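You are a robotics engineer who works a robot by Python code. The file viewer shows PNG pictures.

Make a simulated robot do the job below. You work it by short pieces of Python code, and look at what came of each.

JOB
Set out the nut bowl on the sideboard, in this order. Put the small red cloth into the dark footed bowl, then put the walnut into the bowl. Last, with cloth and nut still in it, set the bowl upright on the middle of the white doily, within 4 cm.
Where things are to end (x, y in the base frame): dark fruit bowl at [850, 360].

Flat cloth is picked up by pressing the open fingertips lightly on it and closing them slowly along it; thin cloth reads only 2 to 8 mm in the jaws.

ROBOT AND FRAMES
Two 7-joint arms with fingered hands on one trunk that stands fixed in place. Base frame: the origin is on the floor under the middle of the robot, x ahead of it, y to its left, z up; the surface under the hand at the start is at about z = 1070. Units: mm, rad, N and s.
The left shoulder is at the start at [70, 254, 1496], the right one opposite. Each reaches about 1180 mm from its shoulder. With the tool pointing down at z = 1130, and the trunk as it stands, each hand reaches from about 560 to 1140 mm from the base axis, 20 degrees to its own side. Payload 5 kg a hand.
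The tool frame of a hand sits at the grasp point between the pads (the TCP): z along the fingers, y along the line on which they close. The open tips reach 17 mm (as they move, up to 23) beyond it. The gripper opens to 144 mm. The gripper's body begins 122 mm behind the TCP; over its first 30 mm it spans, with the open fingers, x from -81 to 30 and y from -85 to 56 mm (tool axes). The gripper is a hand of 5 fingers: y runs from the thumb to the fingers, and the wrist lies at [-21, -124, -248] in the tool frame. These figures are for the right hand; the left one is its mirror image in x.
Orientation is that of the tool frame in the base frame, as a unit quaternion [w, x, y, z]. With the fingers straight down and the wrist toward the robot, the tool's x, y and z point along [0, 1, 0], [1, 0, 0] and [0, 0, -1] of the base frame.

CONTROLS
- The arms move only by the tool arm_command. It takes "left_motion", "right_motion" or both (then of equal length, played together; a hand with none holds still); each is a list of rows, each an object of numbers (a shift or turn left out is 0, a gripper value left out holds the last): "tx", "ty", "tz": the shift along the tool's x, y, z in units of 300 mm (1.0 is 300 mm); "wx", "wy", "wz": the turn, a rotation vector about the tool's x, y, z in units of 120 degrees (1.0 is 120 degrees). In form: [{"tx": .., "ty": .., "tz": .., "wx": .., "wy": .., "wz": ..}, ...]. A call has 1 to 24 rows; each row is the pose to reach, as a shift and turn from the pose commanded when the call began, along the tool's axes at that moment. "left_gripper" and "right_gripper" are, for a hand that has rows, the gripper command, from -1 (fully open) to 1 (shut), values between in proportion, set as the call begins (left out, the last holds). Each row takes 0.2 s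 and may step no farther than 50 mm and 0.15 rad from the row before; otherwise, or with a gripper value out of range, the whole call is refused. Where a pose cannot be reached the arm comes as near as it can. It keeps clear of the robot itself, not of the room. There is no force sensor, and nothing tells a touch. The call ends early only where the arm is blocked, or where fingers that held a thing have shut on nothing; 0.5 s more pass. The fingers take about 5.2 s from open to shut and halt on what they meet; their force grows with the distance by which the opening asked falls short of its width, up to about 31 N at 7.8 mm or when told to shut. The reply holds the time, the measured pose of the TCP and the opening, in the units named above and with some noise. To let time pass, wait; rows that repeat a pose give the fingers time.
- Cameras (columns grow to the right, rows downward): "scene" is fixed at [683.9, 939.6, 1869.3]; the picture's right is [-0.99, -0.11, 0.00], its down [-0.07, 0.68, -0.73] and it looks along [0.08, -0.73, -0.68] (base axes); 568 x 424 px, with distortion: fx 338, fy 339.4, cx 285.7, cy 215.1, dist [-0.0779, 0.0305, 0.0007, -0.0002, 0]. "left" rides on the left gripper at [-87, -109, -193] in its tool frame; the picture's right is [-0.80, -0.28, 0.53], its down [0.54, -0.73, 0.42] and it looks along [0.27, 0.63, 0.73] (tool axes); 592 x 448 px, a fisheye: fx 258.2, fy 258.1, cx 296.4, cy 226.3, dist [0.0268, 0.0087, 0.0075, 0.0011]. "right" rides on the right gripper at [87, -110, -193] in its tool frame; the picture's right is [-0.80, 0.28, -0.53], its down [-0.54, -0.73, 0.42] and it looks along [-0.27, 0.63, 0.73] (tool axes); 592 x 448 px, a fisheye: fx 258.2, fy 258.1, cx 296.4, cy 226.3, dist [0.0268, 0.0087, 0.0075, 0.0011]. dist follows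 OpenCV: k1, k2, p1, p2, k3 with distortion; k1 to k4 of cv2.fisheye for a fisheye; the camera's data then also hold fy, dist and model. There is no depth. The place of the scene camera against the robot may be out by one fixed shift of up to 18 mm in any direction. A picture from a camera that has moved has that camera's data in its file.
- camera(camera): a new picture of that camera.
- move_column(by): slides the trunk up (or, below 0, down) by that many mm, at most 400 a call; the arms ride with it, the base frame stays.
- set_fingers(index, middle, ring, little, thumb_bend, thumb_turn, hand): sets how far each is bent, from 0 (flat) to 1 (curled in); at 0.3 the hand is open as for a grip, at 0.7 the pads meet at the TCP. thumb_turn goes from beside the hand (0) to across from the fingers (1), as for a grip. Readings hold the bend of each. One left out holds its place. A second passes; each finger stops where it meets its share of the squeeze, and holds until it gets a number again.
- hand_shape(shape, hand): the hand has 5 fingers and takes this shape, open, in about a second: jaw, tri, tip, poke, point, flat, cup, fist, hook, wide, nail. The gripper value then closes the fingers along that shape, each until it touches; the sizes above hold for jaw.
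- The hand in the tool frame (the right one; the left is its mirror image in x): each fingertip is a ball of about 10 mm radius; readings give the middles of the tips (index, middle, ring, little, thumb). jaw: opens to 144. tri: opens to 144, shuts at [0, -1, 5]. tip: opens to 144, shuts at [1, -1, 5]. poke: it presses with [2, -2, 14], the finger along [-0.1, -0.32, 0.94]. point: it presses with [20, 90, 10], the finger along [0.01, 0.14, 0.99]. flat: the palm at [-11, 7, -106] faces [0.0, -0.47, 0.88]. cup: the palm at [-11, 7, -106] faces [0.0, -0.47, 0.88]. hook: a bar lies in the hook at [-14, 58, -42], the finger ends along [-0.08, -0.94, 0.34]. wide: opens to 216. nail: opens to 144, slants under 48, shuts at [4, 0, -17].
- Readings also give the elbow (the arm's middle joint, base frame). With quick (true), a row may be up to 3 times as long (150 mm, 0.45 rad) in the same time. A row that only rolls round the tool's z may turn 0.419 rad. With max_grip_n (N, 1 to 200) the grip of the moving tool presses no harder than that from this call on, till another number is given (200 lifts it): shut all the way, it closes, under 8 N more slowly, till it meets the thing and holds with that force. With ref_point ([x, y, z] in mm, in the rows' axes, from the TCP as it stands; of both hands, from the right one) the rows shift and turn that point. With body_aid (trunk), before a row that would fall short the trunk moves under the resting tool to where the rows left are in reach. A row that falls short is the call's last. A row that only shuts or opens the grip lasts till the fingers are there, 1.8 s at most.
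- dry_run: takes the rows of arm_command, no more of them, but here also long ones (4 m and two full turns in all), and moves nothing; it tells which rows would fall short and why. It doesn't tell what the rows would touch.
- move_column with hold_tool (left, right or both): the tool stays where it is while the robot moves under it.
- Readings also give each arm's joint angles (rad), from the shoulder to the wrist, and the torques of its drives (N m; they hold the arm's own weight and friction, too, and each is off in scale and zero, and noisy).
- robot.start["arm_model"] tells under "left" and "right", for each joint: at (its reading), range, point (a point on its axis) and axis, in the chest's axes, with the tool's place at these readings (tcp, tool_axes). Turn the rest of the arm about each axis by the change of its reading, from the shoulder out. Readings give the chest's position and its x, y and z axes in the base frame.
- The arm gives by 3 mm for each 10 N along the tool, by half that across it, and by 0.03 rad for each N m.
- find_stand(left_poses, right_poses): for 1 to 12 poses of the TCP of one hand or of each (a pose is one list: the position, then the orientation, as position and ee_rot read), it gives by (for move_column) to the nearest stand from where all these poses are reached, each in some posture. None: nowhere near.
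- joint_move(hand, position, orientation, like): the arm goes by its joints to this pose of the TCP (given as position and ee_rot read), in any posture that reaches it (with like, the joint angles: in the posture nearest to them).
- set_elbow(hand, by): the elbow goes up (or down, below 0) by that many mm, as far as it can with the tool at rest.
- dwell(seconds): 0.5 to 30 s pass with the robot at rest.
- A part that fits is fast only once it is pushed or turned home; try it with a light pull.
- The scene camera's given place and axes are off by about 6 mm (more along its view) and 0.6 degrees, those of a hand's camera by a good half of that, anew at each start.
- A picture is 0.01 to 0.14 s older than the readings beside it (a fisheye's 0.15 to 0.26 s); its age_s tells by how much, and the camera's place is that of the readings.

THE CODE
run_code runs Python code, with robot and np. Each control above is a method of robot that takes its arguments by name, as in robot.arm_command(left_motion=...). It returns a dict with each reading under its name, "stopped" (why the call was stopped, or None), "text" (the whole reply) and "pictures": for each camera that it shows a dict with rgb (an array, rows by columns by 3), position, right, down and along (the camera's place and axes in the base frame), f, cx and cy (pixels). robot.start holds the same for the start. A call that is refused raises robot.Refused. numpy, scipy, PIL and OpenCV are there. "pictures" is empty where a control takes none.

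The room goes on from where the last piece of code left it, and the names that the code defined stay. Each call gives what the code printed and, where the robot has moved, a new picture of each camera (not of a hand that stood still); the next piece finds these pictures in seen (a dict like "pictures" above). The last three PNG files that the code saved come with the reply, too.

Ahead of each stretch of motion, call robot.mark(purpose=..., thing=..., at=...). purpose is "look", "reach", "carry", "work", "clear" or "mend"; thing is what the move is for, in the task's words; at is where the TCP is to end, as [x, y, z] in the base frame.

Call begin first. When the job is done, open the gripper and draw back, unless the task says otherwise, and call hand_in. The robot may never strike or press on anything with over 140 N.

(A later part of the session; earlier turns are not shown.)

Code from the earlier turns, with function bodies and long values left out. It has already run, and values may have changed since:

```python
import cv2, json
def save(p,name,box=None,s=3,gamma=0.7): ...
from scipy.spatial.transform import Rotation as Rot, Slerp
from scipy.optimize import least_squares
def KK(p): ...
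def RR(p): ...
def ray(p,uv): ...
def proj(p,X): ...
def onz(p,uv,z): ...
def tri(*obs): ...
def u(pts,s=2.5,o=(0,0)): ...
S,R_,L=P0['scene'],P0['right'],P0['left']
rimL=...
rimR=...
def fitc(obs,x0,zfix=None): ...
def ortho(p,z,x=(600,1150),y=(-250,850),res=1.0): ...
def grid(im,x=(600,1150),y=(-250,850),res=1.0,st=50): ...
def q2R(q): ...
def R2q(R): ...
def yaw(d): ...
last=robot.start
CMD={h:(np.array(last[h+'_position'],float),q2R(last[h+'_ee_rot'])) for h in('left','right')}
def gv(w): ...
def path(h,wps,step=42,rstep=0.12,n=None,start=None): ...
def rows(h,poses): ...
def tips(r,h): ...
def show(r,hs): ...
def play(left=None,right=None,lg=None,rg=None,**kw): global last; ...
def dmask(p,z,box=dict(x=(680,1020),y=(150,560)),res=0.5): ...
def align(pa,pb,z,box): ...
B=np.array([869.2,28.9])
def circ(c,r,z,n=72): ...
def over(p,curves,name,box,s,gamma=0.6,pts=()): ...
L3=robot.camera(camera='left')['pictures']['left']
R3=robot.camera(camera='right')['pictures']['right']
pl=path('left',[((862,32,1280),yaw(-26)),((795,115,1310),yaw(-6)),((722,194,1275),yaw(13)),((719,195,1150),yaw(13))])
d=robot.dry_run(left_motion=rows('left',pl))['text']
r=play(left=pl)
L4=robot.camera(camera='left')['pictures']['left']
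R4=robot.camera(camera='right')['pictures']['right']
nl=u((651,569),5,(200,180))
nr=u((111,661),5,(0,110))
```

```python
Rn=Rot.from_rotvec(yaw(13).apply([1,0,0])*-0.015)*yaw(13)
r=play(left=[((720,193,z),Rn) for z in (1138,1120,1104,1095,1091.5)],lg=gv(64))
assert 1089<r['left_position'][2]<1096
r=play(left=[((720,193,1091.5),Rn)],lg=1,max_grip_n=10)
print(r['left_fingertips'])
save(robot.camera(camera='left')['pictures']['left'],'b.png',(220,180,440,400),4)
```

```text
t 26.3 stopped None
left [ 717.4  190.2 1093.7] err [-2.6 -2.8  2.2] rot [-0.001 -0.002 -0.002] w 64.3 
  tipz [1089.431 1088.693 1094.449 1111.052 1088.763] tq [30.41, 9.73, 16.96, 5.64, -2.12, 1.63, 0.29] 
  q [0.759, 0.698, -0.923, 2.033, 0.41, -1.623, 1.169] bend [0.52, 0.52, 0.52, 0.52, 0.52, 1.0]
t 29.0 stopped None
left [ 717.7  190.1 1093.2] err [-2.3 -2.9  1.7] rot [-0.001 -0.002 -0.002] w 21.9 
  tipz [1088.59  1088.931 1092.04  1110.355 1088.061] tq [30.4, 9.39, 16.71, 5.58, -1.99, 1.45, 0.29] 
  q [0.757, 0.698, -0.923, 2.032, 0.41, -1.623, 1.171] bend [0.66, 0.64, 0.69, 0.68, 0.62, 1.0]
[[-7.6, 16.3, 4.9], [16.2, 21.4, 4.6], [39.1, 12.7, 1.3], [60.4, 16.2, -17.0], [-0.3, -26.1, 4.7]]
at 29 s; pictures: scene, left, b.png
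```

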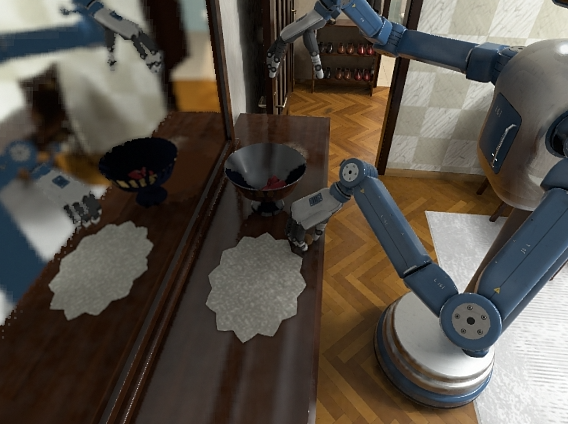

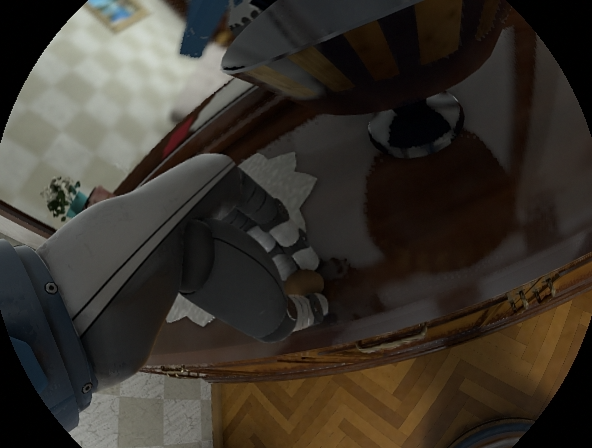

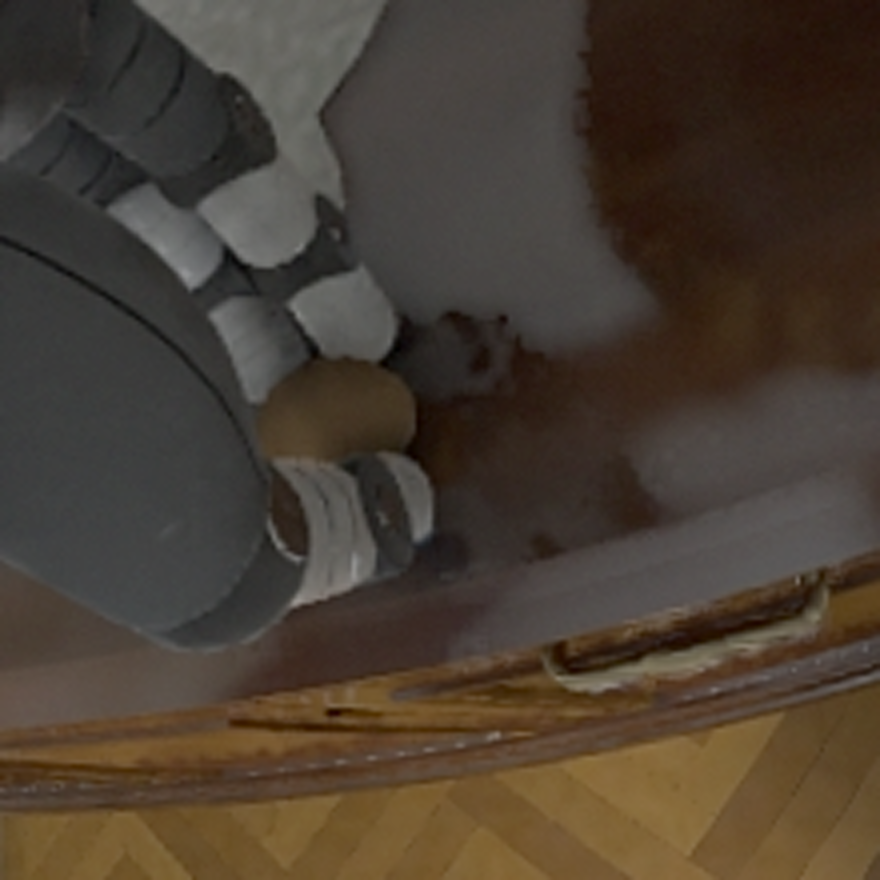

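```python
L5=seen['left']
for a,b in [((640,400),(540,385)),((715,625),(898,366)),((610,550),(690,455)),((540,535),(660,520))]:
    print(tri((R4,u(a,5,(0,110))),(L4,u(b,4.5,(250,0))-[3,0])))
robot.mark(purpose='carry',thing='walnut',at=[866,30,1185])
pl=path('left',[((720,195,1170),yaw(13))],step=25)
r=play(left=pl); print(r['left_fingertips'])
```

```text
(array([ 926.682,   59.079, 1161.856]), [0.5, 0.5])
(array([ 868.957,  -23.964, 1158.074]), [2.5, 2.5])
(array([ 871.861,   32.349, 1154.795]), [5.1, 5.1])
(array([ 855.136,   52.667, 1158.064]), [0.5, 0.5])
t 30.6 stopped None
left [ 716.   193.4 1172.7] err [-4.  -1.6  2.7] rot [-0.002 -0.003  0.001] w 22.0 
  tipz [1167.864 1167.002 1171.309 1189.551 1167.936] tq [31.4, 8.7, 16.8, 4.39, -1.9, 1.62, 0.25] 
  q [0.86, 0.691, -0.867, 2.077, 0.527, -1.754, 1.143] bend [0.66, 0.64, 0.69, 0.68, 0.62, 1.0]
[[-7.6, 16.3, 4.9], [15.9, 21.0, 5.7], [39.1, 12.7, 1.3], [60.4, 16.2, -17.0], [-0.3, -26.1, 4.7]]
at 31 s; pictures: scene, left
```

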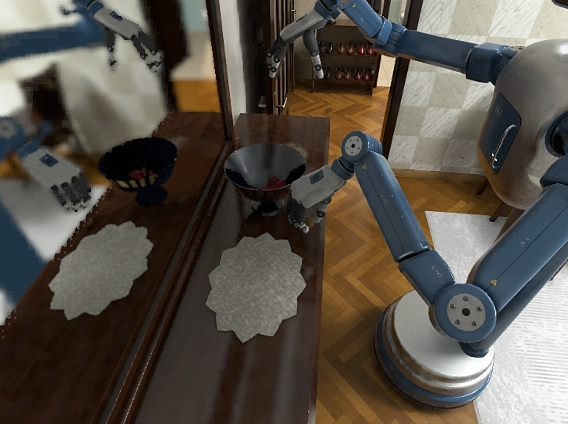

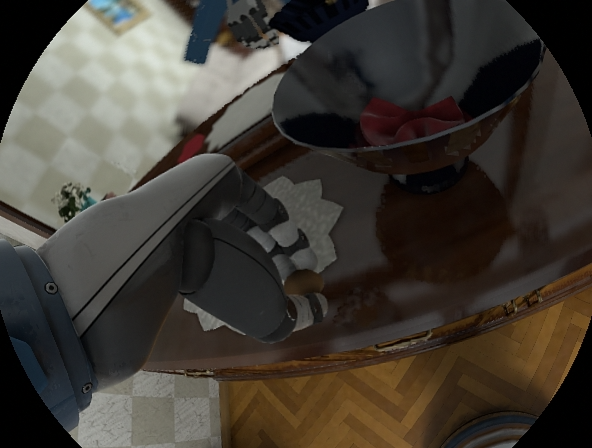

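```python
L6=seen['left']
pl=path('left',[((724,192,1275),yaw(11)),((795,115,1312),yaw(-12)),((867,34,1282),yaw(-34)),((870,32,1205),yaw(-35)),((870,32,1177),yaw(-35))],step=36)
d=robot.dry_run(left_motion=rows('left',pl))['text'];print(len(pl),d)
assert 'every row' in d
r=play(left=pl); print(r['left_fingertips'])
save(robot.camera(camera='right')['pictures']['right'],'a.png',(0,60,260,320),4)
```

```text
15 every row is in reach
left fingertips at the last pose, as now bent (base frame): [[877.0, 14.0, 1174.0], [894.0, 31.0, 1173.0], [900.0, 55.0, 1178.0], [915.0, 71.0, 1196.0], [846.0, 45.0, 1175.0]]
t 34.1 stopped None
left [ 869.6   31.5 1178. ] err [-0.4 -0.5  1. ] rot [ 0.004  0.005 -0.001] w 19.3 
  tipz [1171.684 1171.191 1176.659 1194.958 1173.67 ] tq [41.16, 1.05, 17.46, 5.94, -0.64, 3.44, 0.35] 
  q [1.063, 0.382, -0.904, 1.475, 0.885, -1.297, 0.208] bend [0.66, 0.64, 0.69, 0.68, 0.63, 1.0]
[[-8.9, 17.2, 6.2], [15.3, 19.9, 6.7], [39.1, 12.7, 1.3], [60.4, 16.2, -17.0], [-0.4, -27.3, 4.5]]
at 34 s; pictures: scene, left, a.png
```

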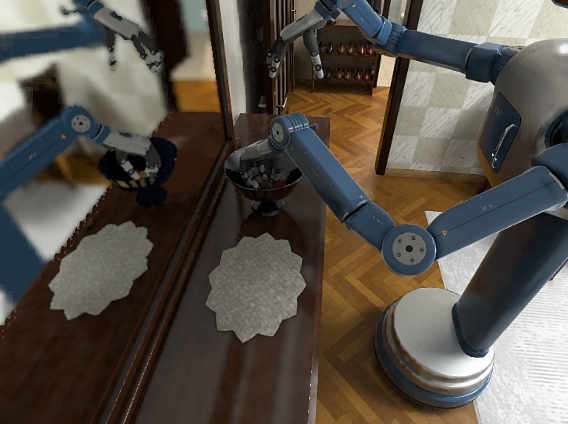

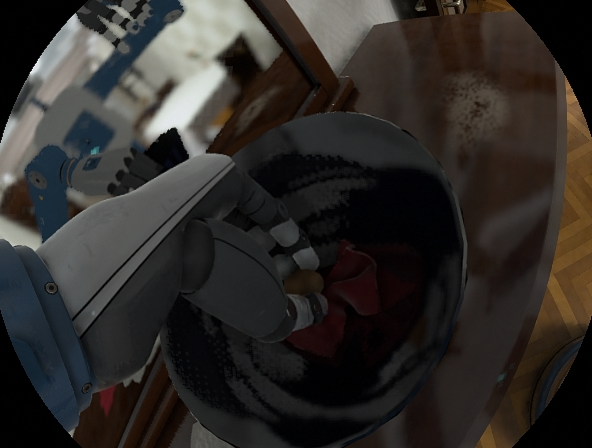

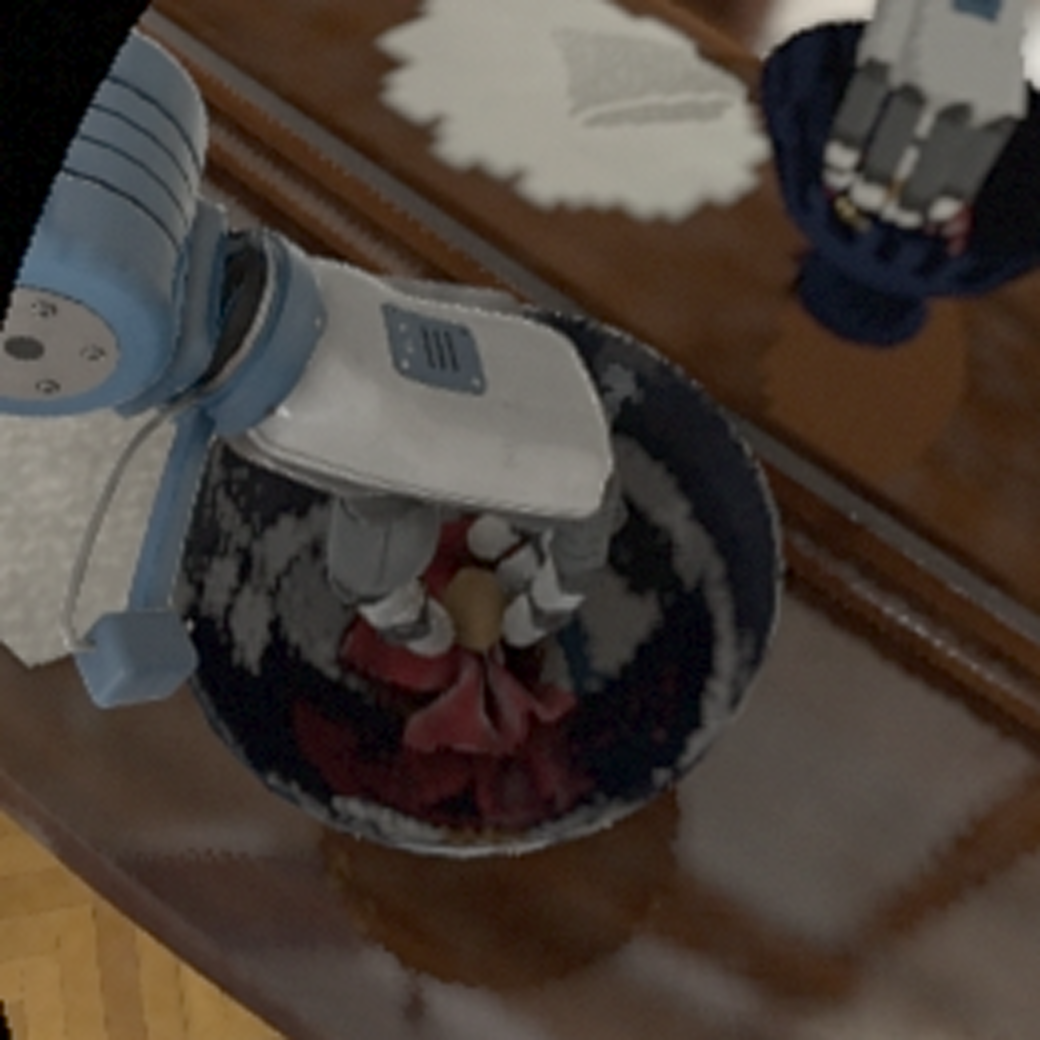

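```python
robot.mark(purpose='clear',thing='walnut',at=[868,40,1290])
r=play(left=[((870,32,1175),yaw(-35))]*5,lg=gv(58))
R7=robot.camera(camera='right')['pictures']['right']; L7=robot.camera(camera='left')['pictures']['left']
save(R7,'a.png',(0,60,260,320),3)
over(L5,[circ(B,133,1249.5),circ(B,115,1210),circ(B,97,1172),circ(B,70,1145),circ(B,59,1072)],'b.png',(200,0,530,180),4.5)
save(L6,'c.png',(260,0,560,210),5)
```

```text
t 35.6 stopped None
left [ 868.6   31.3 1176.7] err [-1.4 -0.7  1.7] rot [ 0.005  0.003 -0.001] w 52.8 
  tipz [1170.372 1170.135 1175.801 1193.742 1171.719] tq [40.89, 0.25, 17.39, 6.06, -0.62, 3.38, 0.31] 
  q [1.061, 0.382, -0.906, 1.475, 0.881, -1.295, 0.208] bend [0.54, 0.54, 0.54, 0.54, 0.55, 1.0]
at 36 s; pictures: scene, left, a.png, b.png, c.png
```

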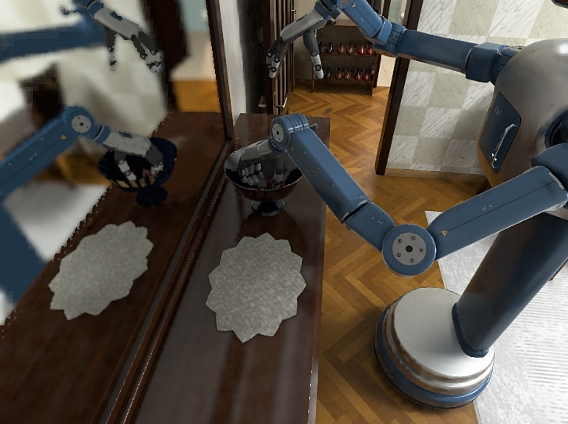

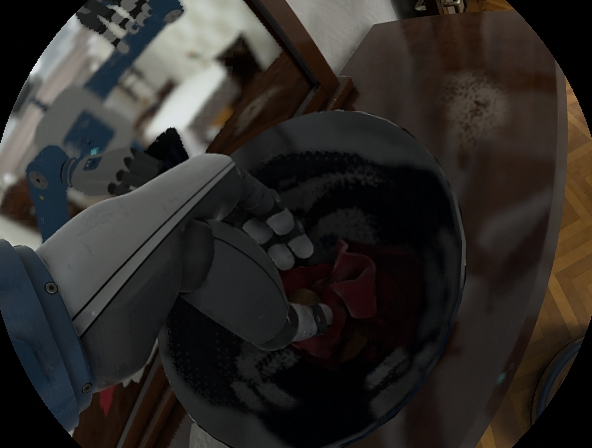

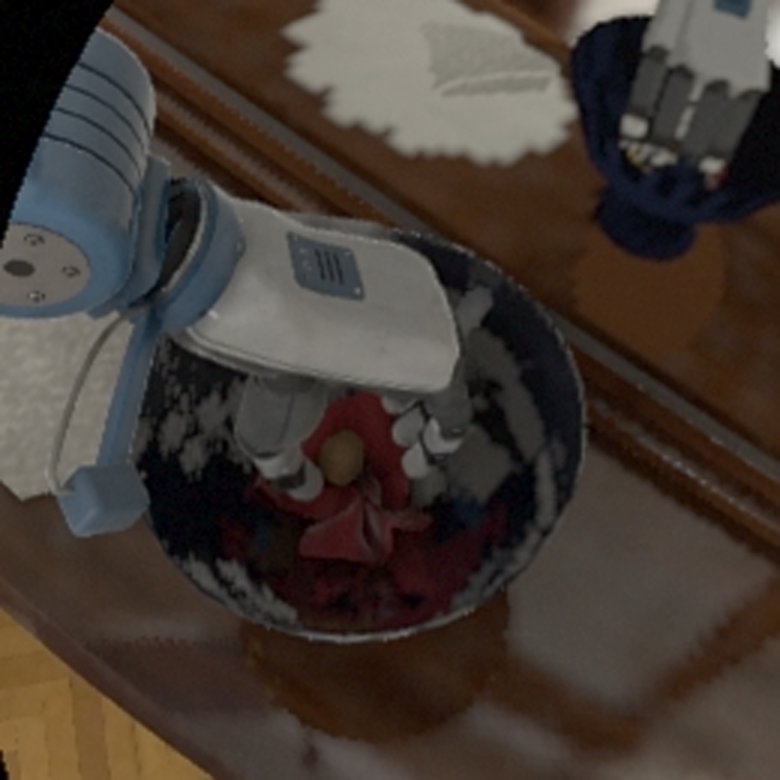

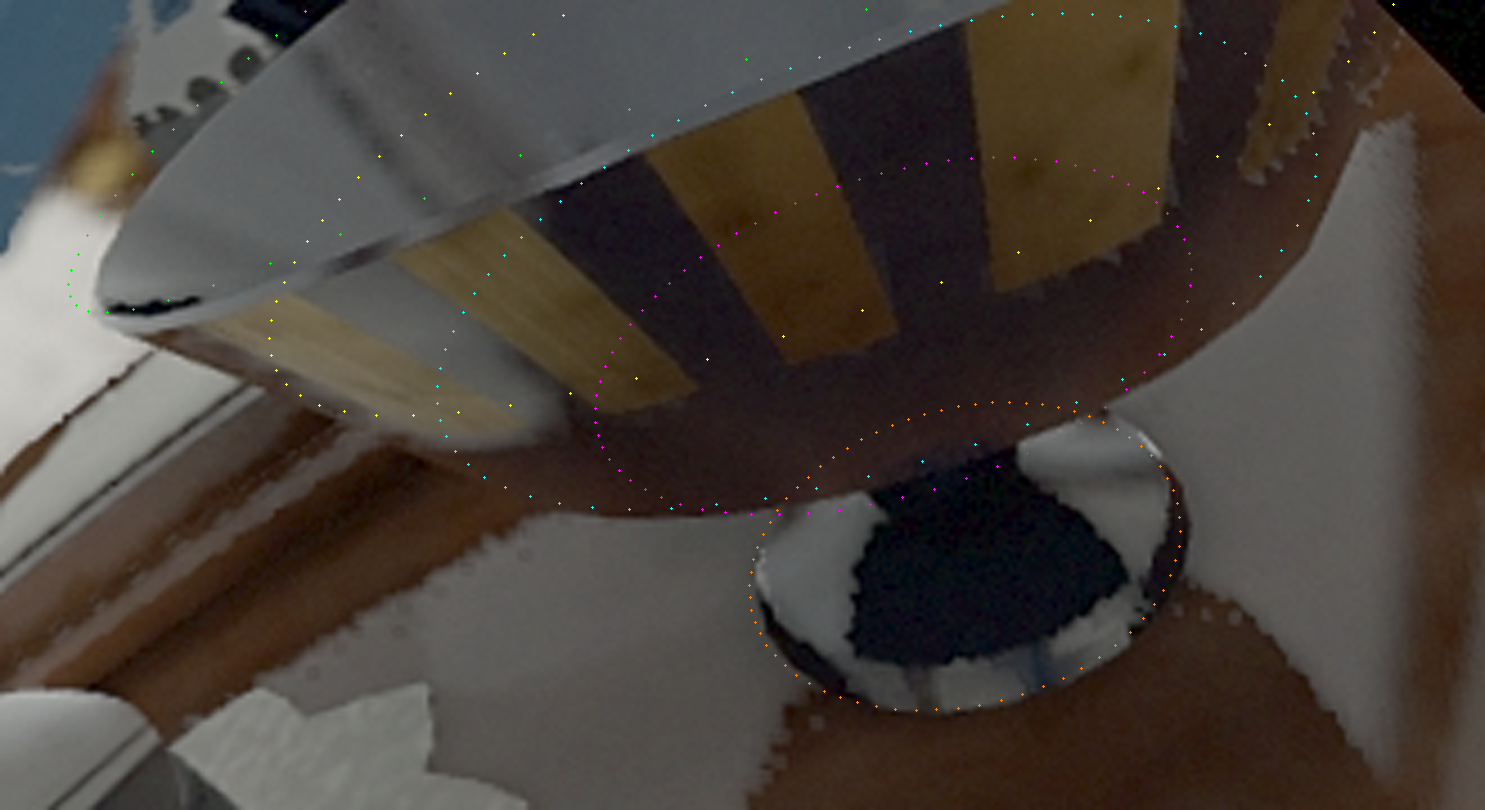

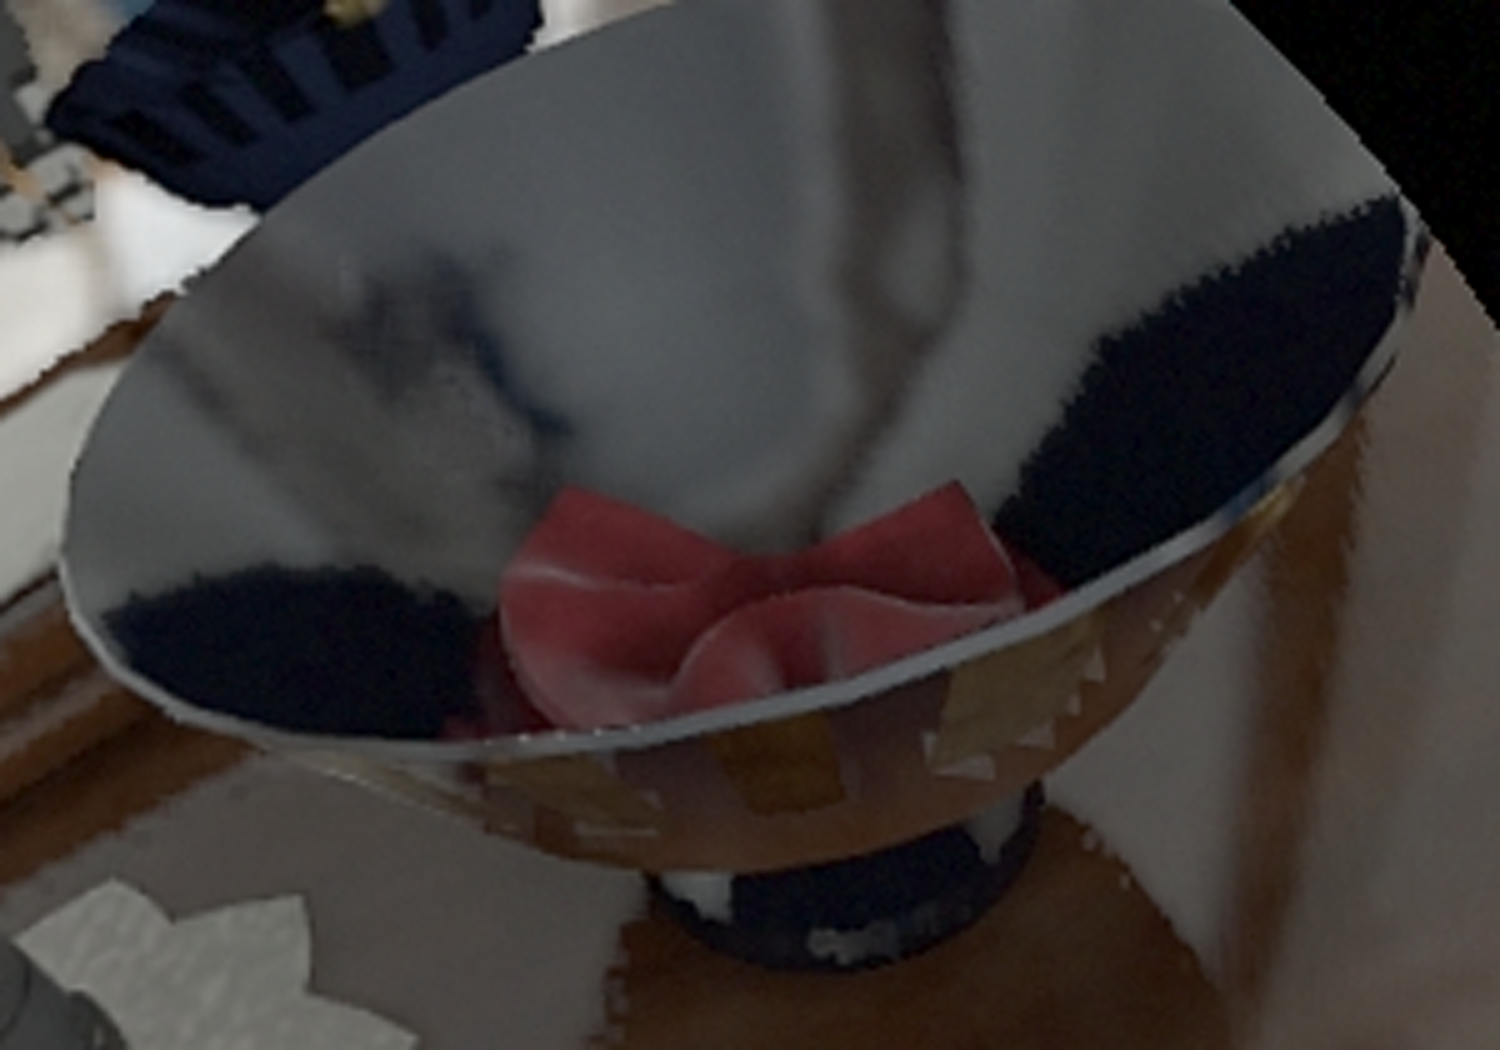

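```python
rim4=u([(63,430),(80,350),(115,285),(170,220),(230,155),(350,70),(470,3),(68,495),(100,543),(200,585),(300,592),(450,590),(600,568),(800,520),(950,460),(1100,392),(1250,285)],4.5,(250,0))
rim5=u([(97,295),(110,250),(160,180),(250,85),(345,3),(105,325),(200,318),(400,250),(600,170),(800,92),(970,22)],4.5,(200,0))
rim6=u([(60,560),(75,470),(130,365),(220,275),(300,185),(450,88),(660,3),(72,630),(120,685),(250,742),(420,762),(600,752),(800,710),(1000,655),(1200,550),(1340,430),(1420,260)],5,(260,0))
rim3=u([(500,315),(560,285),(660,257),(740,268),(810,312),(870,385),(900,470),(903,560),(885,660),(840,745),(770,830),(690,872),(470,868),(400,812),(355,730),(338,650)],2)
def adj(p,x):
    q=dict(p); M=RR(p); M2=M@Rot.from_rotvec(x[3:6]).as_matrix()
    q['position']=p['position']+M@x[:3]; q['right'],q['down'],q['along']=M2.T; return q
tip4=np.array([717.1,193.9,1150.4])+yaw(13).apply([[-7.9,46.8,5.4],[14.8,46.5,6.0]])
def cdist(p,uv,C):
    c=proj(p,C); d=np.linalg.norm(uv[:,None]-c[None],axis=2); i=np.clip(d.argmin(1),0,len(c)-2)
    t=c[i+1]-c[i]; t/=np.linalg.norm(t,axis=1)[:,None]; e=uv-c[i]; return t[:,0]*e[:,1]-t[:,1]*e[:,0]
def f(x):
    C=circ(x[:2],x[2],x[3],1500); xl=x[4:10]; xr=x[10:16]; N=x[16:19]
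    o=[cdist(adj(p,xl),uv,C) for p,uv in((L,rimL),(L4,rim4),(L5,rim5),(L6,rim6),(L3,rim3))]+[cdist(adj(R_,xr),rimR,C)]
    o+=[proj(adj(L4,xl),N)[0]-nl,proj(adj(R4,xr),N)[0]-nr,proj(adj(L,xl),N)[0]-u((414,978),6,(430,50))]
    o+=[(proj(adj(L4,xl),tip4)-u([(489,293),(400,352)],5,(200,180))).ravel()*.7,(proj(adj(R4,xr),tip4)-u([(137,519),(91,497)],5,(0,110))).ravel()*.7]
    o+=[xl[:3]/3,xl[3:]/.006,xr[:3]/3,xr[3:]/.006]
    return np.concatenate(o)
sol=least_squares(f,np.r_[869,29,133,1248,np.zeros(12),719,194,1088],x_scale=np.r_[np.ones(7),[.003]*3,np.ones(3),[.003]*3,np.ones(3)])
print(sol.x,np.std(sol.fun)); XL=sol.x[4:10];XR=sol.x[10:16]
B=sol.x[:2];RB=sol.x[2];ZB=sol.x[3]
def grip(c,ang,tilt=22,depth=22,dz=0,back=0,side=0):
    e=np.array([np.cos(np.radians(ang)),np.sin(np.radians(ang)),0]); up=np.array([0,0,1.]); w=np.radians(25); t=np.radians(tilt)
    p=np.r_[c,ZB+dz]+e*(RB-2.5)+depth*(-np.sin(w)*e-np.cos(w)*up)
    z=-np.sin(t)*e-np.cos(t)*up; y=-np.cos(t)*e+np.sin(t)*up
    return p-back*z+side*y,Rot.from_matrix(np.c_[np.cross(y,z),y,z])
T=np.array([850,358.])
def pose(g): return list(map(float,g[0]))+R2q(g[1])
for a0,a1 in((90,90),(90,110),(100,115),(100,125)):
  for tilt in (15,22):
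    print(a0,a1,tilt,robot.find_stand(left_poses=[pose(grip(B,a0,tilt)),pose(grip(T,a1,tilt))],right_poses=[pose(grip(B,a0-180,tilt)),pose(grip(T,a1-180,tilt))])['text'])
```

```text
[ 871.674   31.029  134.682 1241.546   -3.293    2.567    5.278    0.003   -0.001    0.006   -0.587    0.826    0.711   -0.003   -0.       0.002
  720.663  198.828 1082.868] 0.7276621304344733
90 90 15 by: None
90 90 22 by: None
90 110 15 by: None
90 110 22 by: None
100 115 15 by: None
100 115 22 by: None
100 125 15 by: None
100 125 22 by: None
at 36 s; pictures: scene
```

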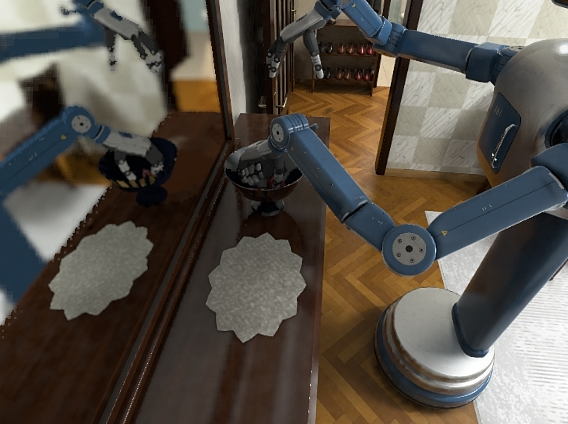

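```python
B=np.array([871,30.5]);RB=134;ZB=1243.5
AM=robot.start['arm_model']
def fk(h,q,dzc=0,full=False):
    m=AM[h]; R=np.eye(3); t=np.zeros(3); pts=[]
    for i in range(7):
        a=np.array(m['axis'][i]); a/=np.linalg.norm(a); p=np.array(m['point'][i]); pts.append(R@p+t)
        Ri=cv2.Rodrigues(a*(q[i]-m['at'][i]))[0]; t=t+R@(p-Ri@p); R=R@Ri
    C=np.array(last['chest axes']).T; c=np.array(last['chest position'])+[0,0,dzc]
    P=C@(R@np.array(m['tcp'])+t)+c; O=C@R@np.array(m['tool_axes']).T
    return (P,O,np.array(pts)@C.T+c) if full else (P,O)
for h in('left','right'):
    P,O,pts=fk(h,last[h+'_joint angles'],full=True); print(P,last[h+'_position'],O.T@(pts[5]-P),pts[1],np.linalg.norm(pts[3]-pts[1]),np.linalg.norm(pts[5]-pts[3]))
for h,sg in(('left',1),('right',-1)):
  for c,nm in((B,'B'),(T,'T')):
    for a in ((90,105,120,135) if sg>0 else (-60,-75,-90,-105,-120)):
        o=[]
        for tilt in (10,22):
            g=grip(c,a,tilt); W=g[0]+g[1].apply([21*sg,-124,-248])
            o+=[int(np.linalg.norm(W-[70,254*sg,1496])),robot.find_stand(**{h+'_poses':[pose(g)]})['text']]
        print(h,nm,a,o)
```

```text
[ 860.624   30.006 1182.895] [868.6, 31.3, 1176.7] [  21.363 -124.364 -248.277] [  71.805  251.899 1495.952] 469.2621377590298 433.47527414019356
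[ 786.022 -221.617 1457.775] [796.8, -221.0, 1452.8] [ -21.277 -124.287 -248.215] [  71.803 -255.6   1495.148] 469.34449203170965 433.4370165604255
left B 90 [825, 'by: 0.0', 833, 'by: 0.0']
left B 105 [750, 'by: 0.0', 748, 'by: 0.0']
left B 120 [678, 'by: 0.0', 664, 'by: 0.0']
left B 135 [614, 'by: 0.0', 589, 'by: 0.0']
left T 90 [892, 'by: None', 915, 'by: None']
left T 105 [824, 'by: 0.0', 838, 'by: 0.0']
left T 120 [750, 'by: 0.0', 754, 'by: 0.0']
left T 135 [675, 'by: 0.0', 668, 'by: 0.0']
right B -60 [965, 'by: None', 988, 'by: None']
right B -75 [897, 'by: None', 911, 'by: None']
right B -90 [823, 'by: 0.0', 828, 'by: 0.0']
right B -105 [748, 'by: 0.0', 742, 'by: 0.0']
right B -120 [677, 'by: 0.0', 660, 'by: 0.0']
right T -60 [1014, 'by: None', 1024, 'by: None']
right T -75 [939, 'by: None', 938, 'by: None']
right T -90 [865, 'by: None', 853, 'by: -100.0']
right T -105 [798, 'by: -300.0', 775, 'by: -300.0']
right T -120 [745, 'by: 100.0', 713, 'by: 100.0']
at 36 s; pictures: scene
```

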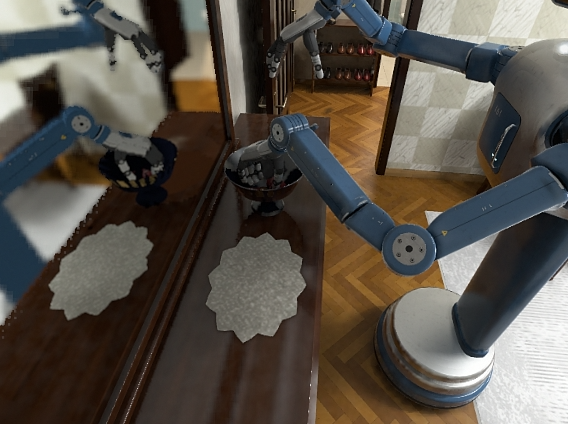

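```python
def grip(c,ang,lean=0,tilt=25,depth=30,dz=0,back=0,side=0):
    e=np.array([np.cos(np.radians(ang)),np.sin(np.radians(ang)),0]); up=np.array([0,0,1.]); w=np.radians(25); t=np.radians(tilt)
    dn=(-np.sin(w)*e-np.cos(w)*up)
    p=np.r_[c,ZB+dz]+e*(RB-2.5)+(depth-back)*dn
    z=-np.sin(t)*e-np.cos(t)*up; y=-np.cos(t)*e+np.sin(t)*up
    R=Rot.from_matrix(np.c_[np.cross(y,z),y,z])*Rot.from_euler('y',lean*np.sign(ang),degrees=True)
    return p+side*y-R.apply([0,0,5]),R
for a in (-80,-90,-100):
  for lean in (0,15,30,45):
    g0=grip(B,-90,lean,back=70); g1=grip(B,-90,lean); g2=grip(T,a,lean,dz=35); g3=grip(T,a,lean)
    W=g3[0]+g3[1].apply([-21,-124,-248])
    t=robot.dry_run(right_motion=rows('right',[g0,g1,g2,g3]))['text']
    print(a,lean,W.round(),int(np.linalg.norm(W-[70,-254,1496])),t.split('right fingertips')[0])
```

```text
-80 0 [ 929.   29. 1393.] 910 right hand would fall short: row 1, 2, 3, 4 (row 1: joint 7 at its end (1 is at the shoulder); short by 114.0 mm and 0.89 rad; the last pose is in reach with the trunk moved by -100.0 mm; with body_aid the robot looks for a place from which the rows are in reach)

-80 15 [ 864.   18. 1390.] 846 right hand would fall short: row 1, 2, 3, 4 (row 1: joint 7 at its end (1 is at the shoulder); short by 105.0 mm and 0.785 rad; the last pose is in reach with the trunk moved by -100.0 mm; with body_aid the robot looks for a place from which the rows are in reach)

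-80 30 [ 800.   16. 1372.] 788 right hand would fall short: row 1, 3, 4 (row 1: joint 7 at its end (1 is at the shoulder); short by 79.0 mm and 0.593 rad; the last pose is in reach with the trunk moved by -200.0 mm; with body_aid the robot looks for a place from which the rows are in reach)

-80 45 [ 743.   21. 1340.] 743 right hand would fall short: row 3, 4 (row 3: the arm would meet the other arm; short by 139.0 mm and 0.07 rad; the last pose is in reach with the trunk moved by 50.0 mm; with body_aid the robot looks for a place from which the rows are in reach)

-90 0 [ 871.   20. 1393.] 852 right hand would fall short: row 1, 2, 3, 4 (row 1: joint 7 at its end (1 is at the shoulder); short by 114.0 mm and 0.89 rad; the last pose is in reach with the trunk moved by -150.0 mm; with body_aid the robot looks for a place from which the rows are in reach)

-90 15 [ 805.   21. 1390.] 791 right hand would fall short: row 1, 2, 3, 4 (row 1: joint 7 at its end (1 is at the shoulder); short by 105.0 mm and 0.785 rad; the last pose is in reach with the trunk moved by -200.0 mm; with body_aid the robot looks for a place from which the rows are in reach)

-90 30 [ 742.   30. 1372.] 739 right hand would fall short: row 1, 3, 4 (row 1: joint 7 at its end (1 is at the shoulder); short by 79.0 mm and 0.593 rad; the last pose is in reach with the trunk moved by 50.0 mm; with body_aid the robot looks for a place from which the rows are in reach)

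-90 45 [ 686.   45. 1340.] 702 right hand would fall short: row 3, 4 (row 3: the arm would meet the other arm; short by 149.0 mm and 0.0 rad; another posture of the arm reaches the last pose; with body_aid the robot looks for a place from which the rows are in reach)

-100 0 [ 812.   21. 1393.] 798 right hand would fall short: row 1, 2, 3, 4 (row 1: joint 7 at its end (1 is at the shoulder); short by 114.0 mm and 0.89 rad; the last pose is in reach with the trunk moved by -250.0 mm; with body_aid the robot looks for a place from which the rows are in reach)

-100 15 [ 747.   34. 1390.] 743 right hand would fall short: row 1, 2, 3, 4 (row 1: joint 7 at its end (1 is at the shoulder); short by 105.0 mm and 0.785 rad; the last pose is in reach with the trunk moved by 100.0 mm; with body_aid the robot looks for a place from which the rows are in reach)

-100 30 [ 686.   54. 1372.] 699 right hand would fall short: row 1, 3, 4 (row 1: joint 7 at its end (1 is at the shoulder); short by 79.0 mm and 0.593 rad; the last pose is in reach with the trunk moved by 50.0 mm; with body_aid the robot looks for a place from which the rows are in reach)

-100 45 [ 634.   78. 1340.] 673 right hand would fall short: row 3, 4 (row 3: the arm would meet the other arm; short by 159.0 mm and 0.07 rad; another posture of the arm reaches the last pose; with body_aid the robot looks for a place from which the rows are in reach)
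at 36 s; pictures: scene
```

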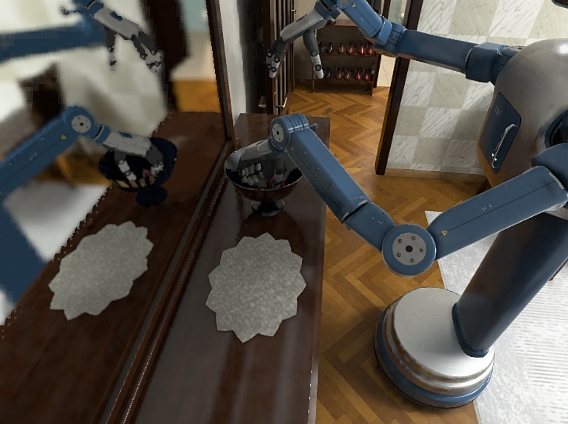

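```python
OFF={h:np.array(last[h+'_position'])-fk(h,last[h+'_joint angles'])[0] for h in('left','right')}
def ik(h,g,q0,ez=None,dzc=0):
    def f(q):
        P,O,pts=fk(h,q,dzc,True)
        o=[(P+OFF[h]-g[0])/100,Rot.from_matrix(O@g[1].as_matrix().T).as_rotvec()*3,(q-q0)*1e-3]
        if ez is not None: o.append([(pts[3][2]-ez)/3000])
        return np.concatenate(o)
    s=least_squares(f,q0); return s.x,np.linalg.norm(s.fun[:6]),fk(h,s.x,dzc,True)[2]
for lean in (0,15,30,45):
  for c,nm in((B,'B'),(T,'T')):
    q=np.array([1.2,.5,-1,1.3,-2,1.2,-3.0])
    for ez in (1250,1350,1450,1550):
        q,e,pts=ik('right',grip(c,-90,lean),q,ez); print(lean,nm,q.round(2),round(e,3),pts[3].round(),pts[5].round())
```

```text
0 B [ 0.96  0.06  0.02  1.04 -1.98  1.81 -4.36] 0.0 [ 473. -286. 1254.] [ 881. -309. 1398.]
0 B [ 1.18  0.49 -0.97  1.03 -1.08  1.3  -4.38] 0.0 [ 474. -449. 1350.] [ 881. -309. 1398.]
0 B [ 1.47  0.56 -1.6   1.03 -0.53  1.1  -4.59] 0.0 [ 484. -475. 1450.] [ 881. -309. 1398.]
0 B [ 1.75  0.47 -2.23  1.03  0.11  1.04 -4.9 ] 0.0 [ 498. -443. 1550.] [ 881. -309. 1398.]
0 T [ 1.   -0.28 -0.18  0.9  -2.14  1.46 -4.24] 0.001 [ 466. -119. 1281.] [ 860.   19. 1398.]
0 T [ 1.22  0.04 -1.03  0.9  -1.31  1.05 -4.17] 0.0 [ 518. -242. 1350.] [ 860.   19. 1398.]
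0 T [ 1.48  0.1  -1.64  0.9  -0.59  0.81 -4.38] 0.0 [ 539. -267. 1450.] [ 860.   19. 1398.]
0 T [ 1.74 -0.   -2.26  0.9   0.3   0.77 -4.8 ] 0.0 [ 537. -227. 1550.] [ 860.   19. 1398.]
15 B [ 0.9   0.44 -0.53  1.33 -1.52  1.26 -4.31] 0.0 [ 428. -438. 1250.] [ 815. -307. 1395.]
15 B [ 1.15  0.65 -1.07  1.33 -1.09  0.95 -4.41] 0.0 [ 436. -513. 1350.] [ 815. -307. 1395.]
15 B [ 1.46  0.7  -1.6   1.33 -0.62  0.75 -4.64] 0.0 [ 449. -532. 1450.] [ 815. -307. 1395.]
15 B [ 1.76  0.63 -2.13  1.33  0.01  0.67 -5.03] 0.0 [ 464. -508. 1550.] [ 815. -307. 1395.]
15 T [ 0.96 -0.01 -0.69  1.21 -1.9   1.06 -4.07] 0.0 [ 471. -230. 1250.] [ 794.   20. 1395.]
15 T [ 1.23  0.18 -1.22  1.21 -1.43  0.71 -4.03] 0.0 [ 515. -308. 1350.] [ 794.   20. 1395.]
15 T [ 1.48  0.22 -1.65  1.21 -0.91  0.47 -4.22] 0.0 [ 534. -322. 1450.] [ 794.   20. 1395.]
15 T [ 1.73  0.14 -2.08  1.21  0.06  0.35 -4.86] 0.0 [ 537. -292. 1550.] [ 794.   20. 1395.]
30 B [ 0.85  0.59 -0.68  1.55 -1.54  0.91 -4.33] 0.0 [ 389. -499. 1250.] [ 752. -299. 1377.]
30 B [ 1.12  0.76 -1.15  1.55 -1.2   0.62 -4.41] 0.0 [ 403. -555. 1350.] [ 752. -299. 1377.]
30 B [ 1.45  0.8  -1.65  1.55 -0.69  0.41 -4.72] 0.0 [ 420. -567. 1450.] [ 752. -299. 1377.]
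30 B [ 1.77  0.72 -2.14  1.55  0.22  0.35 -5.42] 0.0 [ 439. -543. 1550.] [ 752. -299. 1377.]
30 T [ 0.98  0.14 -0.93  1.42 -2.05  0.75 -3.89] 0.0 [ 470. -293. 1250.] [ 731.   29. 1377.]
30 T [ 1.23  0.26 -1.34  1.42 -1.88  0.47 -3.69] 0.0 [ 510. -343. 1350.] [ 731.   29. 1377.]
30 T [ 1.48  0.27 -1.7   1.42 -1.79  0.22 -3.49] 0.0 [ 530. -348. 1450.] [ 731.   29. 1377.]
30 T [ 1.72  0.2  -2.06  1.42 -4.23  0.05 -0.76] 0.0 [ 534. -317. 1549.] [ 731.   29. 1377.]
45 B [ 0.8   0.7  -0.79  1.71 -1.69  0.57 -4.29] 0.0 [ 357. -536. 1250.] [ 696. -284. 1345.]
45 B [ 1.1   0.83 -1.24  1.71 -1.48  0.3  -4.28] 0.0 [ 379. -579. 1350.] [ 696. -284. 1345.]
45 B [ 1.45  0.85 -1.73  1.71 -0.51  0.07 -5.06] 0.0 [ 403. -585. 1449.] [ 696. -284. 1345.]
45 B [ 1.78  0.75 -2.21  1.71  1.42  0.25 -6.79] 0.0 [ 428. -556. 1550.] [ 696. -284. 1345.]
45 T [ 0.98  0.21 -1.1   1.56 -2.5   0.56 -3.54] 0.0 [ 466. -324. 1250.] [ 675.   44. 1345.]
45 T [ 1.24  0.29 -1.46  1.56 -2.71  0.41 -3.01] 0.0 [ 507. -355. 1350.] [ 675.   44. 1345.]
45 T [ 1.49  0.28 -1.79  1.56 -3.12  0.34 -2.31] 0.0 [ 529. -350. 1450.] [ 675.   44. 1345.]
45 T [ 1.73  0.18 -2.12  1.56 -3.56  0.4  -1.56] 0.0 [ 535. -311. 1550.] [ 675.   44. 1345.]
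at 36 s; pictures: none, as the robot has not moved
```

```python
def gripi(c,ang,lean=0,**k):
    p,R=grip(c,ang,lean,**k); return p,R*Rot.from_euler('z',180,degrees=True)
for lean in (30,45,60,75):
  for c,a,nm in((B,-90,'B'),(T,-90,'T90'),(T,-80,'T80')):
    q=np.array(last['right_joint angles'])
    for ez in (1450,1350):
        q,e,pts=ik('right',gripi(c,a,lean),q,ez); print(lean,nm,q.round(2),round(e,3),pts[3].round(),pts[5].round())
print()
for lean in (0,15,30):
  for c,a,nm in((B,90,'B'),(T,90,'T90'),(T,100,'T100')):
    q=np.array(last['left_joint angles'])
    q,e,pts=ik('left',grip(c,a,lean),q,1320); print(lean,nm,q.round(2),round(e,3),pts[3].round(),pts[5].round())
```

```text
30 B [ 1.46  0.48 -1.49  1.62 -2.16  1.66 -0.19] 0.0 [ 501. -441. 1450.] [ 715.  -64. 1463.]
30 B [ 1.2   0.42 -1.13  1.62 -2.42  1.86 -0.37] 0.0 [ 488. -416. 1350.] [ 715.  -64. 1463.]
30 T90 [ 1.46 -0.18 -1.49  1.07 -2.2   1.72 -0.1 ] 0.0 [ 523. -135. 1450.] [ 694.  263. 1463.]
30 T90 [ 1.2  -0.27 -1.05  1.07 -2.73  1.9  -0.33] 0.0 [ 491. -103. 1350.] [ 694.  263. 1463.]
30 T80 [ 1.47 -0.15 -1.48  1.07 -2.21  1.62 -0.28] 0.0 [ 527. -152. 1450.] [ 713.  239. 1463.]
30 T80 [ 1.2  -0.23 -1.04  1.07 -2.72  1.81 -0.51] 0.0 [ 497. -119. 1350.] [ 713.  239. 1463.]
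45 B [ 1.47  0.49 -1.6   1.74 -2.36  1.64  0.1 ] 0.0 [ 499. -445. 1450.] [ 666.  -46. 1422.]
45 B [ 1.21  0.46 -1.26  1.74 -2.59  1.8  -0.1 ] 0.0 [ 482. -431. 1350.] [ 666.  -46. 1422.]
45 T90 [ 1.47 -0.19 -1.61  1.17 -2.32  1.71  0.19] 0.0 [ 523. -133. 1450.] [ 645.  282. 1422.]
45 T90 [ 1.22 -0.22 -1.26  1.17 -2.77  1.87 -0.04] 0.0 [ 497. -119. 1350.] [ 645.  282. 1422.]
45 T80 [ 1.48 -0.12 -1.61  1.21 -2.35  1.59  0.03] 0.0 [ 530. -163. 1450.] [ 661.  249. 1422.]
45 T80 [ 1.22 -0.16 -1.26  1.21 -2.74  1.74 -0.19] 0.0 [ 505. -149. 1350.] [ 661.  249. 1422.]
60 B [ 1.48  0.45 -1.73  1.79 -2.56  1.68  0.39] 0.0 [ 505. -430. 1450.] [ 630.  -22. 1372.]
60 B [ 1.22  0.45 -1.41  1.79 -2.78  1.8   0.17] 0.0 [ 483. -429. 1350.] [ 630.  -22. 1372.]
60 T90 [ 1.48 -0.24 -1.75  1.18 -2.43  1.73  0.45] 0.0 [ 516. -111. 1450.] [ 609.  305. 1372.]
60 T90 [ 1.23 -0.24 -1.42  1.18 -2.87  1.86  0.21] 0.0 [ 494. -112. 1350.] [ 609.  305. 1372.]
60 T80 [ 1.49 -0.15 -1.75  1.26 -2.49  1.6   0.34] 0.0 [ 527. -149. 1450.] [ 622.  266. 1372.]
60 T80 [ 1.24 -0.15 -1.43  1.26 -2.86  1.72  0.1 ] 0.0 [ 506. -151. 1350.] [ 622.  266. 1372.]
75 B [ 1.49  0.38 -1.87  1.77 -2.72  1.77  0.68] 0.0 [ 517. -396. 1450.] [ 610.    5. 1315.]
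75 B [ 1.24  0.41 -1.56  1.77 -2.97  1.84  0.42] 0.0 [ 490. -410. 1350.] [ 610.    5. 1315.]
75 T90 [ 1.49 -0.34 -1.93  1.1  -2.48  1.77  0.7 ] 0.0 [ 500.  -70. 1450.] [ 589.  332. 1315.]
75 T90 [ 1.23 -0.29 -1.57  1.1  -2.97  1.87  0.44] 0.0 [ 485.  -87. 1350.] [ 589.  332. 1315.]
75 T80 [ 1.5  -0.23 -1.91  1.22 -2.59  1.64  0.62] 0.0 [ 517. -115. 1450.] [ 597.  289. 1315.]
75 T80 [ 1.25 -0.19 -1.58  1.22 -2.99  1.74  0.37] 0.0 [ 501. -132. 1350.] [ 597.  289. 1315.]

0 B [ 1.09  0.46 -0.67  0.99  1.87 -1.49 -1.25] 0.0 [ 464.  440. 1320.] [ 884.  368. 1399.]
0 T90 [ 1.37  0.56 -0.64  0.17  1.75 -1.93 -1.83] 0.073 [ 477.  483. 1444.] [ 854.  692. 1402.]
0 T100 [ 1.01  0.61 -0.07  0.77  1.52 -1.88 -1.44] 0.0 [ 416.  518. 1320.] [ 804.  694. 1399.]
15 B [ 1.04  0.65 -0.85  1.29  1.96 -1.11 -1.3 ] 0.0 [ 418.  515. 1320.] [ 818.  366. 1397.]
15 T90 [ 0.99  0.67 -0.2   0.81  1.68 -1.77 -1.66] 0.0 [ 400.  537. 1320.] [ 797.  694. 1397.]
15 T100 [ 0.85  0.9  -0.45  1.12  2.   -1.4  -1.49] 0.0 [ 318.  610. 1320.] [ 739.  681. 1397.]
30 B [ 0.99  0.78 -0.93  1.52  1.93 -0.77 -1.35] 0.0 [ 377.  562. 1320.] [ 755.  358. 1378.]
30 T90 [ 0.83  0.93 -0.49  1.12  2.11 -1.32 -1.77] 0.0 [ 310.  616. 1320.] [ 734.  685. 1378.]
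30 T100 [ 0.66  1.04 -0.45  1.37  2.12 -1.05 -1.62] 0.0 [ 249.  649. 1320.] [ 678.  662. 1378.]
at 36 s; pictures: none, as the robot has not moved
```

```python
def GL(c,a=0,**k): return grip(c,90+a,LL,**k)
def GR(c,a=0,**k): return gripi(c,-90+a,LR,**k)
for LL,LR,a1 in ((25,30,8),(25,35,12),(25,45,10),(25,20,10)):
    l=[((868,45,1295),yaw(-40)),GL(B,back=95),GL(B),GL(B,dz=30),GL(T,a1,dz=30),GL(T,a1),GL(T,a1,back=100)]
    rr=[GR(B,back=160),GR(B,back=95),GR(B),GR(B,dz=30),GR(T,a1,dz=30),GR(T,a1),GR(T,a1,back=100)]
    print(LL,LR,a1,robot.dry_run(left_motion=rows('left',l),right_motion=rows('right',rr))['text'])
```

```text
25 30 8 every row is in reach
left fingertips at the last pose, as now bent (base frame): [[824.0, 478.0, 1321.0], [844.0, 486.0, 1330.0], [862.0, 494.0, 1344.0], [873.0, 504.0, 1368.0], [820.0, 553.0, 1292.0]]
right fingertips at the last pose, as now bent (base frame): [[890.0, 124.0, 1278.0], [868.0, 126.0, 1266.0], [845.0, 124.0, 1260.0], [814.0, 118.0, 1271.0], [860.0, 271.0, 1345.0]]
25 35 12 every row is in reach
left fingertips at the last pose, as now bent (base frame): [[815.0, 476.0, 1321.0], [835.0, 485.0, 1330.0], [853.0, 495.0, 1344.0], [863.0, 505.0, 1368.0], [807.0, 550.0, 1292.0]]
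right fingertips at the last pose, as now bent (base frame): [[905.0, 127.0, 1279.0], [885.0, 128.0, 1265.0], [862.0, 126.0, 1257.0], [830.0, 118.0, 1266.0], [866.0, 272.0, 1345.0]]
25 45 10 every row is in reach
left fingertips at the last pose, as now bent (base frame): [[819.0, 477.0, 1321.0], [839.0, 486.0, 1330.0], [857.0, 494.0, 1344.0], [868.0, 504.0, 1368.0], [813.0, 551.0, 1292.0]]
right fingertips at the last pose, as now bent (base frame): [[896.0, 124.0, 1280.0], [879.0, 128.0, 1263.0], [858.0, 129.0, 1252.0], [824.0, 124.0, 1255.0], [863.0, 271.0, 1345.0]]
25 20 10 every row is in reach
left fingertips at the last pose, as now bent (base frame): [[819.0, 477.0, 1321.0], [839.0, 486.0, 1330.0], [857.0, 494.0, 1344.0], [868.0, 504.0, 1368.0], [813.0, 551.0, 1292.0]]
right fingertips at the last pose, as now bent (base frame): [[898.0, 126.0, 1277.0], [875.0, 125.0, 1268.0], [852.0, 121.0, 1266.0], [823.0, 112.0, 1282.0], [863.0, 271.0, 1345.0]]
at 36 s; pictures: scene
```

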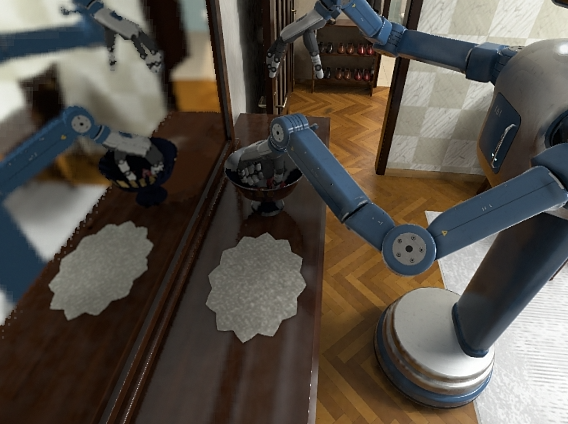

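```python
LL,LR,a1=25,30,8
gl=GL(B,back=68); gr=GR(B,back=68)
def mid(Ra,Rb,t): return Slerp([0,1],Rot.concatenate([Ra,Rb]))(t)
wl=[((870,38,1255),yaw(-40)),((869,85,1312),mid(yaw(-40),gl[1],.4)),((869,172,1318),mid(yaw(-40),gl[1],.88)),gl]
wr=[((858,-140,1335),mid(CMD['right'][1],gr[1],.85)),gr]
n=max(len(path('left',wl)),len(path('right',wr)))
pl=path('left',wl,n=n);pr=path('right',wr,n=n)
def clear(ps,ft):
    m=1e9
    for p,R in ps:
        X=p+R.apply(ft); rr=np.linalg.norm(X[:,:2]-B,axis=1)
        W=np.c_[np.linspace(95,RB-2,30),np.linspace(1168,ZB,30)]
        m=min(m,np.linalg.norm(np.c_[rr,X[:,2]][:,None]-W[None],axis=2).min())
    return m
ft=np.array(last['left_fingertips'])
print(n,clear(pl,ft),clear(pr,ft*[-1,1,1]),gl[0],gr[0])
d=robot.dry_run(left_motion=rows('left',pl),right_motion=rows('right',pr))['text'];print(d)
assert 'every row' in d and clear(pl,ft)>24 and clear(pr,ft*[-1,1,1])>24
robot.mark(purpose='reach',thing='dark footed bowl',at=[float(v) for v in GL(B)[0].round()])
r=play(left=pl,right=pr,lg=gv(56),rg=gv(56),max_grip_n=200)
L8=robot.camera(camera='left')['pictures']['left'];R8=robot.camera(camera='right')['pictures']['right']
over(adj(L8,XL),[circ(B,RB,ZB,200)],'a.png',(0,0,592,448),2.5,pts=list(tips(r,'left'))+list(tips(r,'right')))
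over(adj(R8,XR),[circ(B,RB,ZB,200)],'b.png',(0,0,592,448),2.5,pts=list(tips(r,'left'))+list(tips(r,'right')))
```

```text
17 34.17771040960917 47.86519087199012 [ 868.887  179.975 1282.047] [ 868.5   -118.889 1281.864]
every row is in reach
left fingertips at the last pose, as now bent (base frame): [[862.0, 139.0, 1292.0], [882.0, 144.0, 1301.0], [902.0, 149.0, 1315.0], [914.0, 158.0, 1339.0], [868.0, 213.0, 1262.0]]
right fingertips at the last pose, as now bent (base frame): [[878.0, -194.0, 1249.0], [856.0, -189.0, 1237.0], [833.0, -187.0, 1230.0], [801.0, -189.0, 1242.0], [869.0, -44.0, 1316.0]]
t 40.2 stopped None
left [ 866.4  176.7 1284.5] err [-2.487 -3.275  2.453] rot [ 0.001 -0.001  0.001] w 54.4 
  tipz [1292.873 1301.56  1315.252 1338.96  1262.791] tq [37.22, 10.77, 16.1, 6.05, 1.48, 3.37, 0.38] 
  q [0.89, 0.623, -0.508, 1.478, 1.696, -1.171, -1.211] bend [0.54, 0.54, 0.54, 0.54, 0.55, 1.0]
right [ 867.5 -118.8 1284.3] err [-1.     0.089  2.436] rot [-0.    -0.004 -0.001] w 56.6 
  tipz [1268.286 1256.722 1250.239 1253.049 1297.393] tq [48.49, 1.29, 18.44, 2.45, -1.79, -0.23, -0.4] 
  q [1.396, 0.511, -1.264, 1.655, -2.225, 1.815, -0.312] bend [0.55, 0.55, 0.54, 0.54, 0.55, 1.0]
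at 40 s; pictures: scene, right, left, a.png, b.png
```

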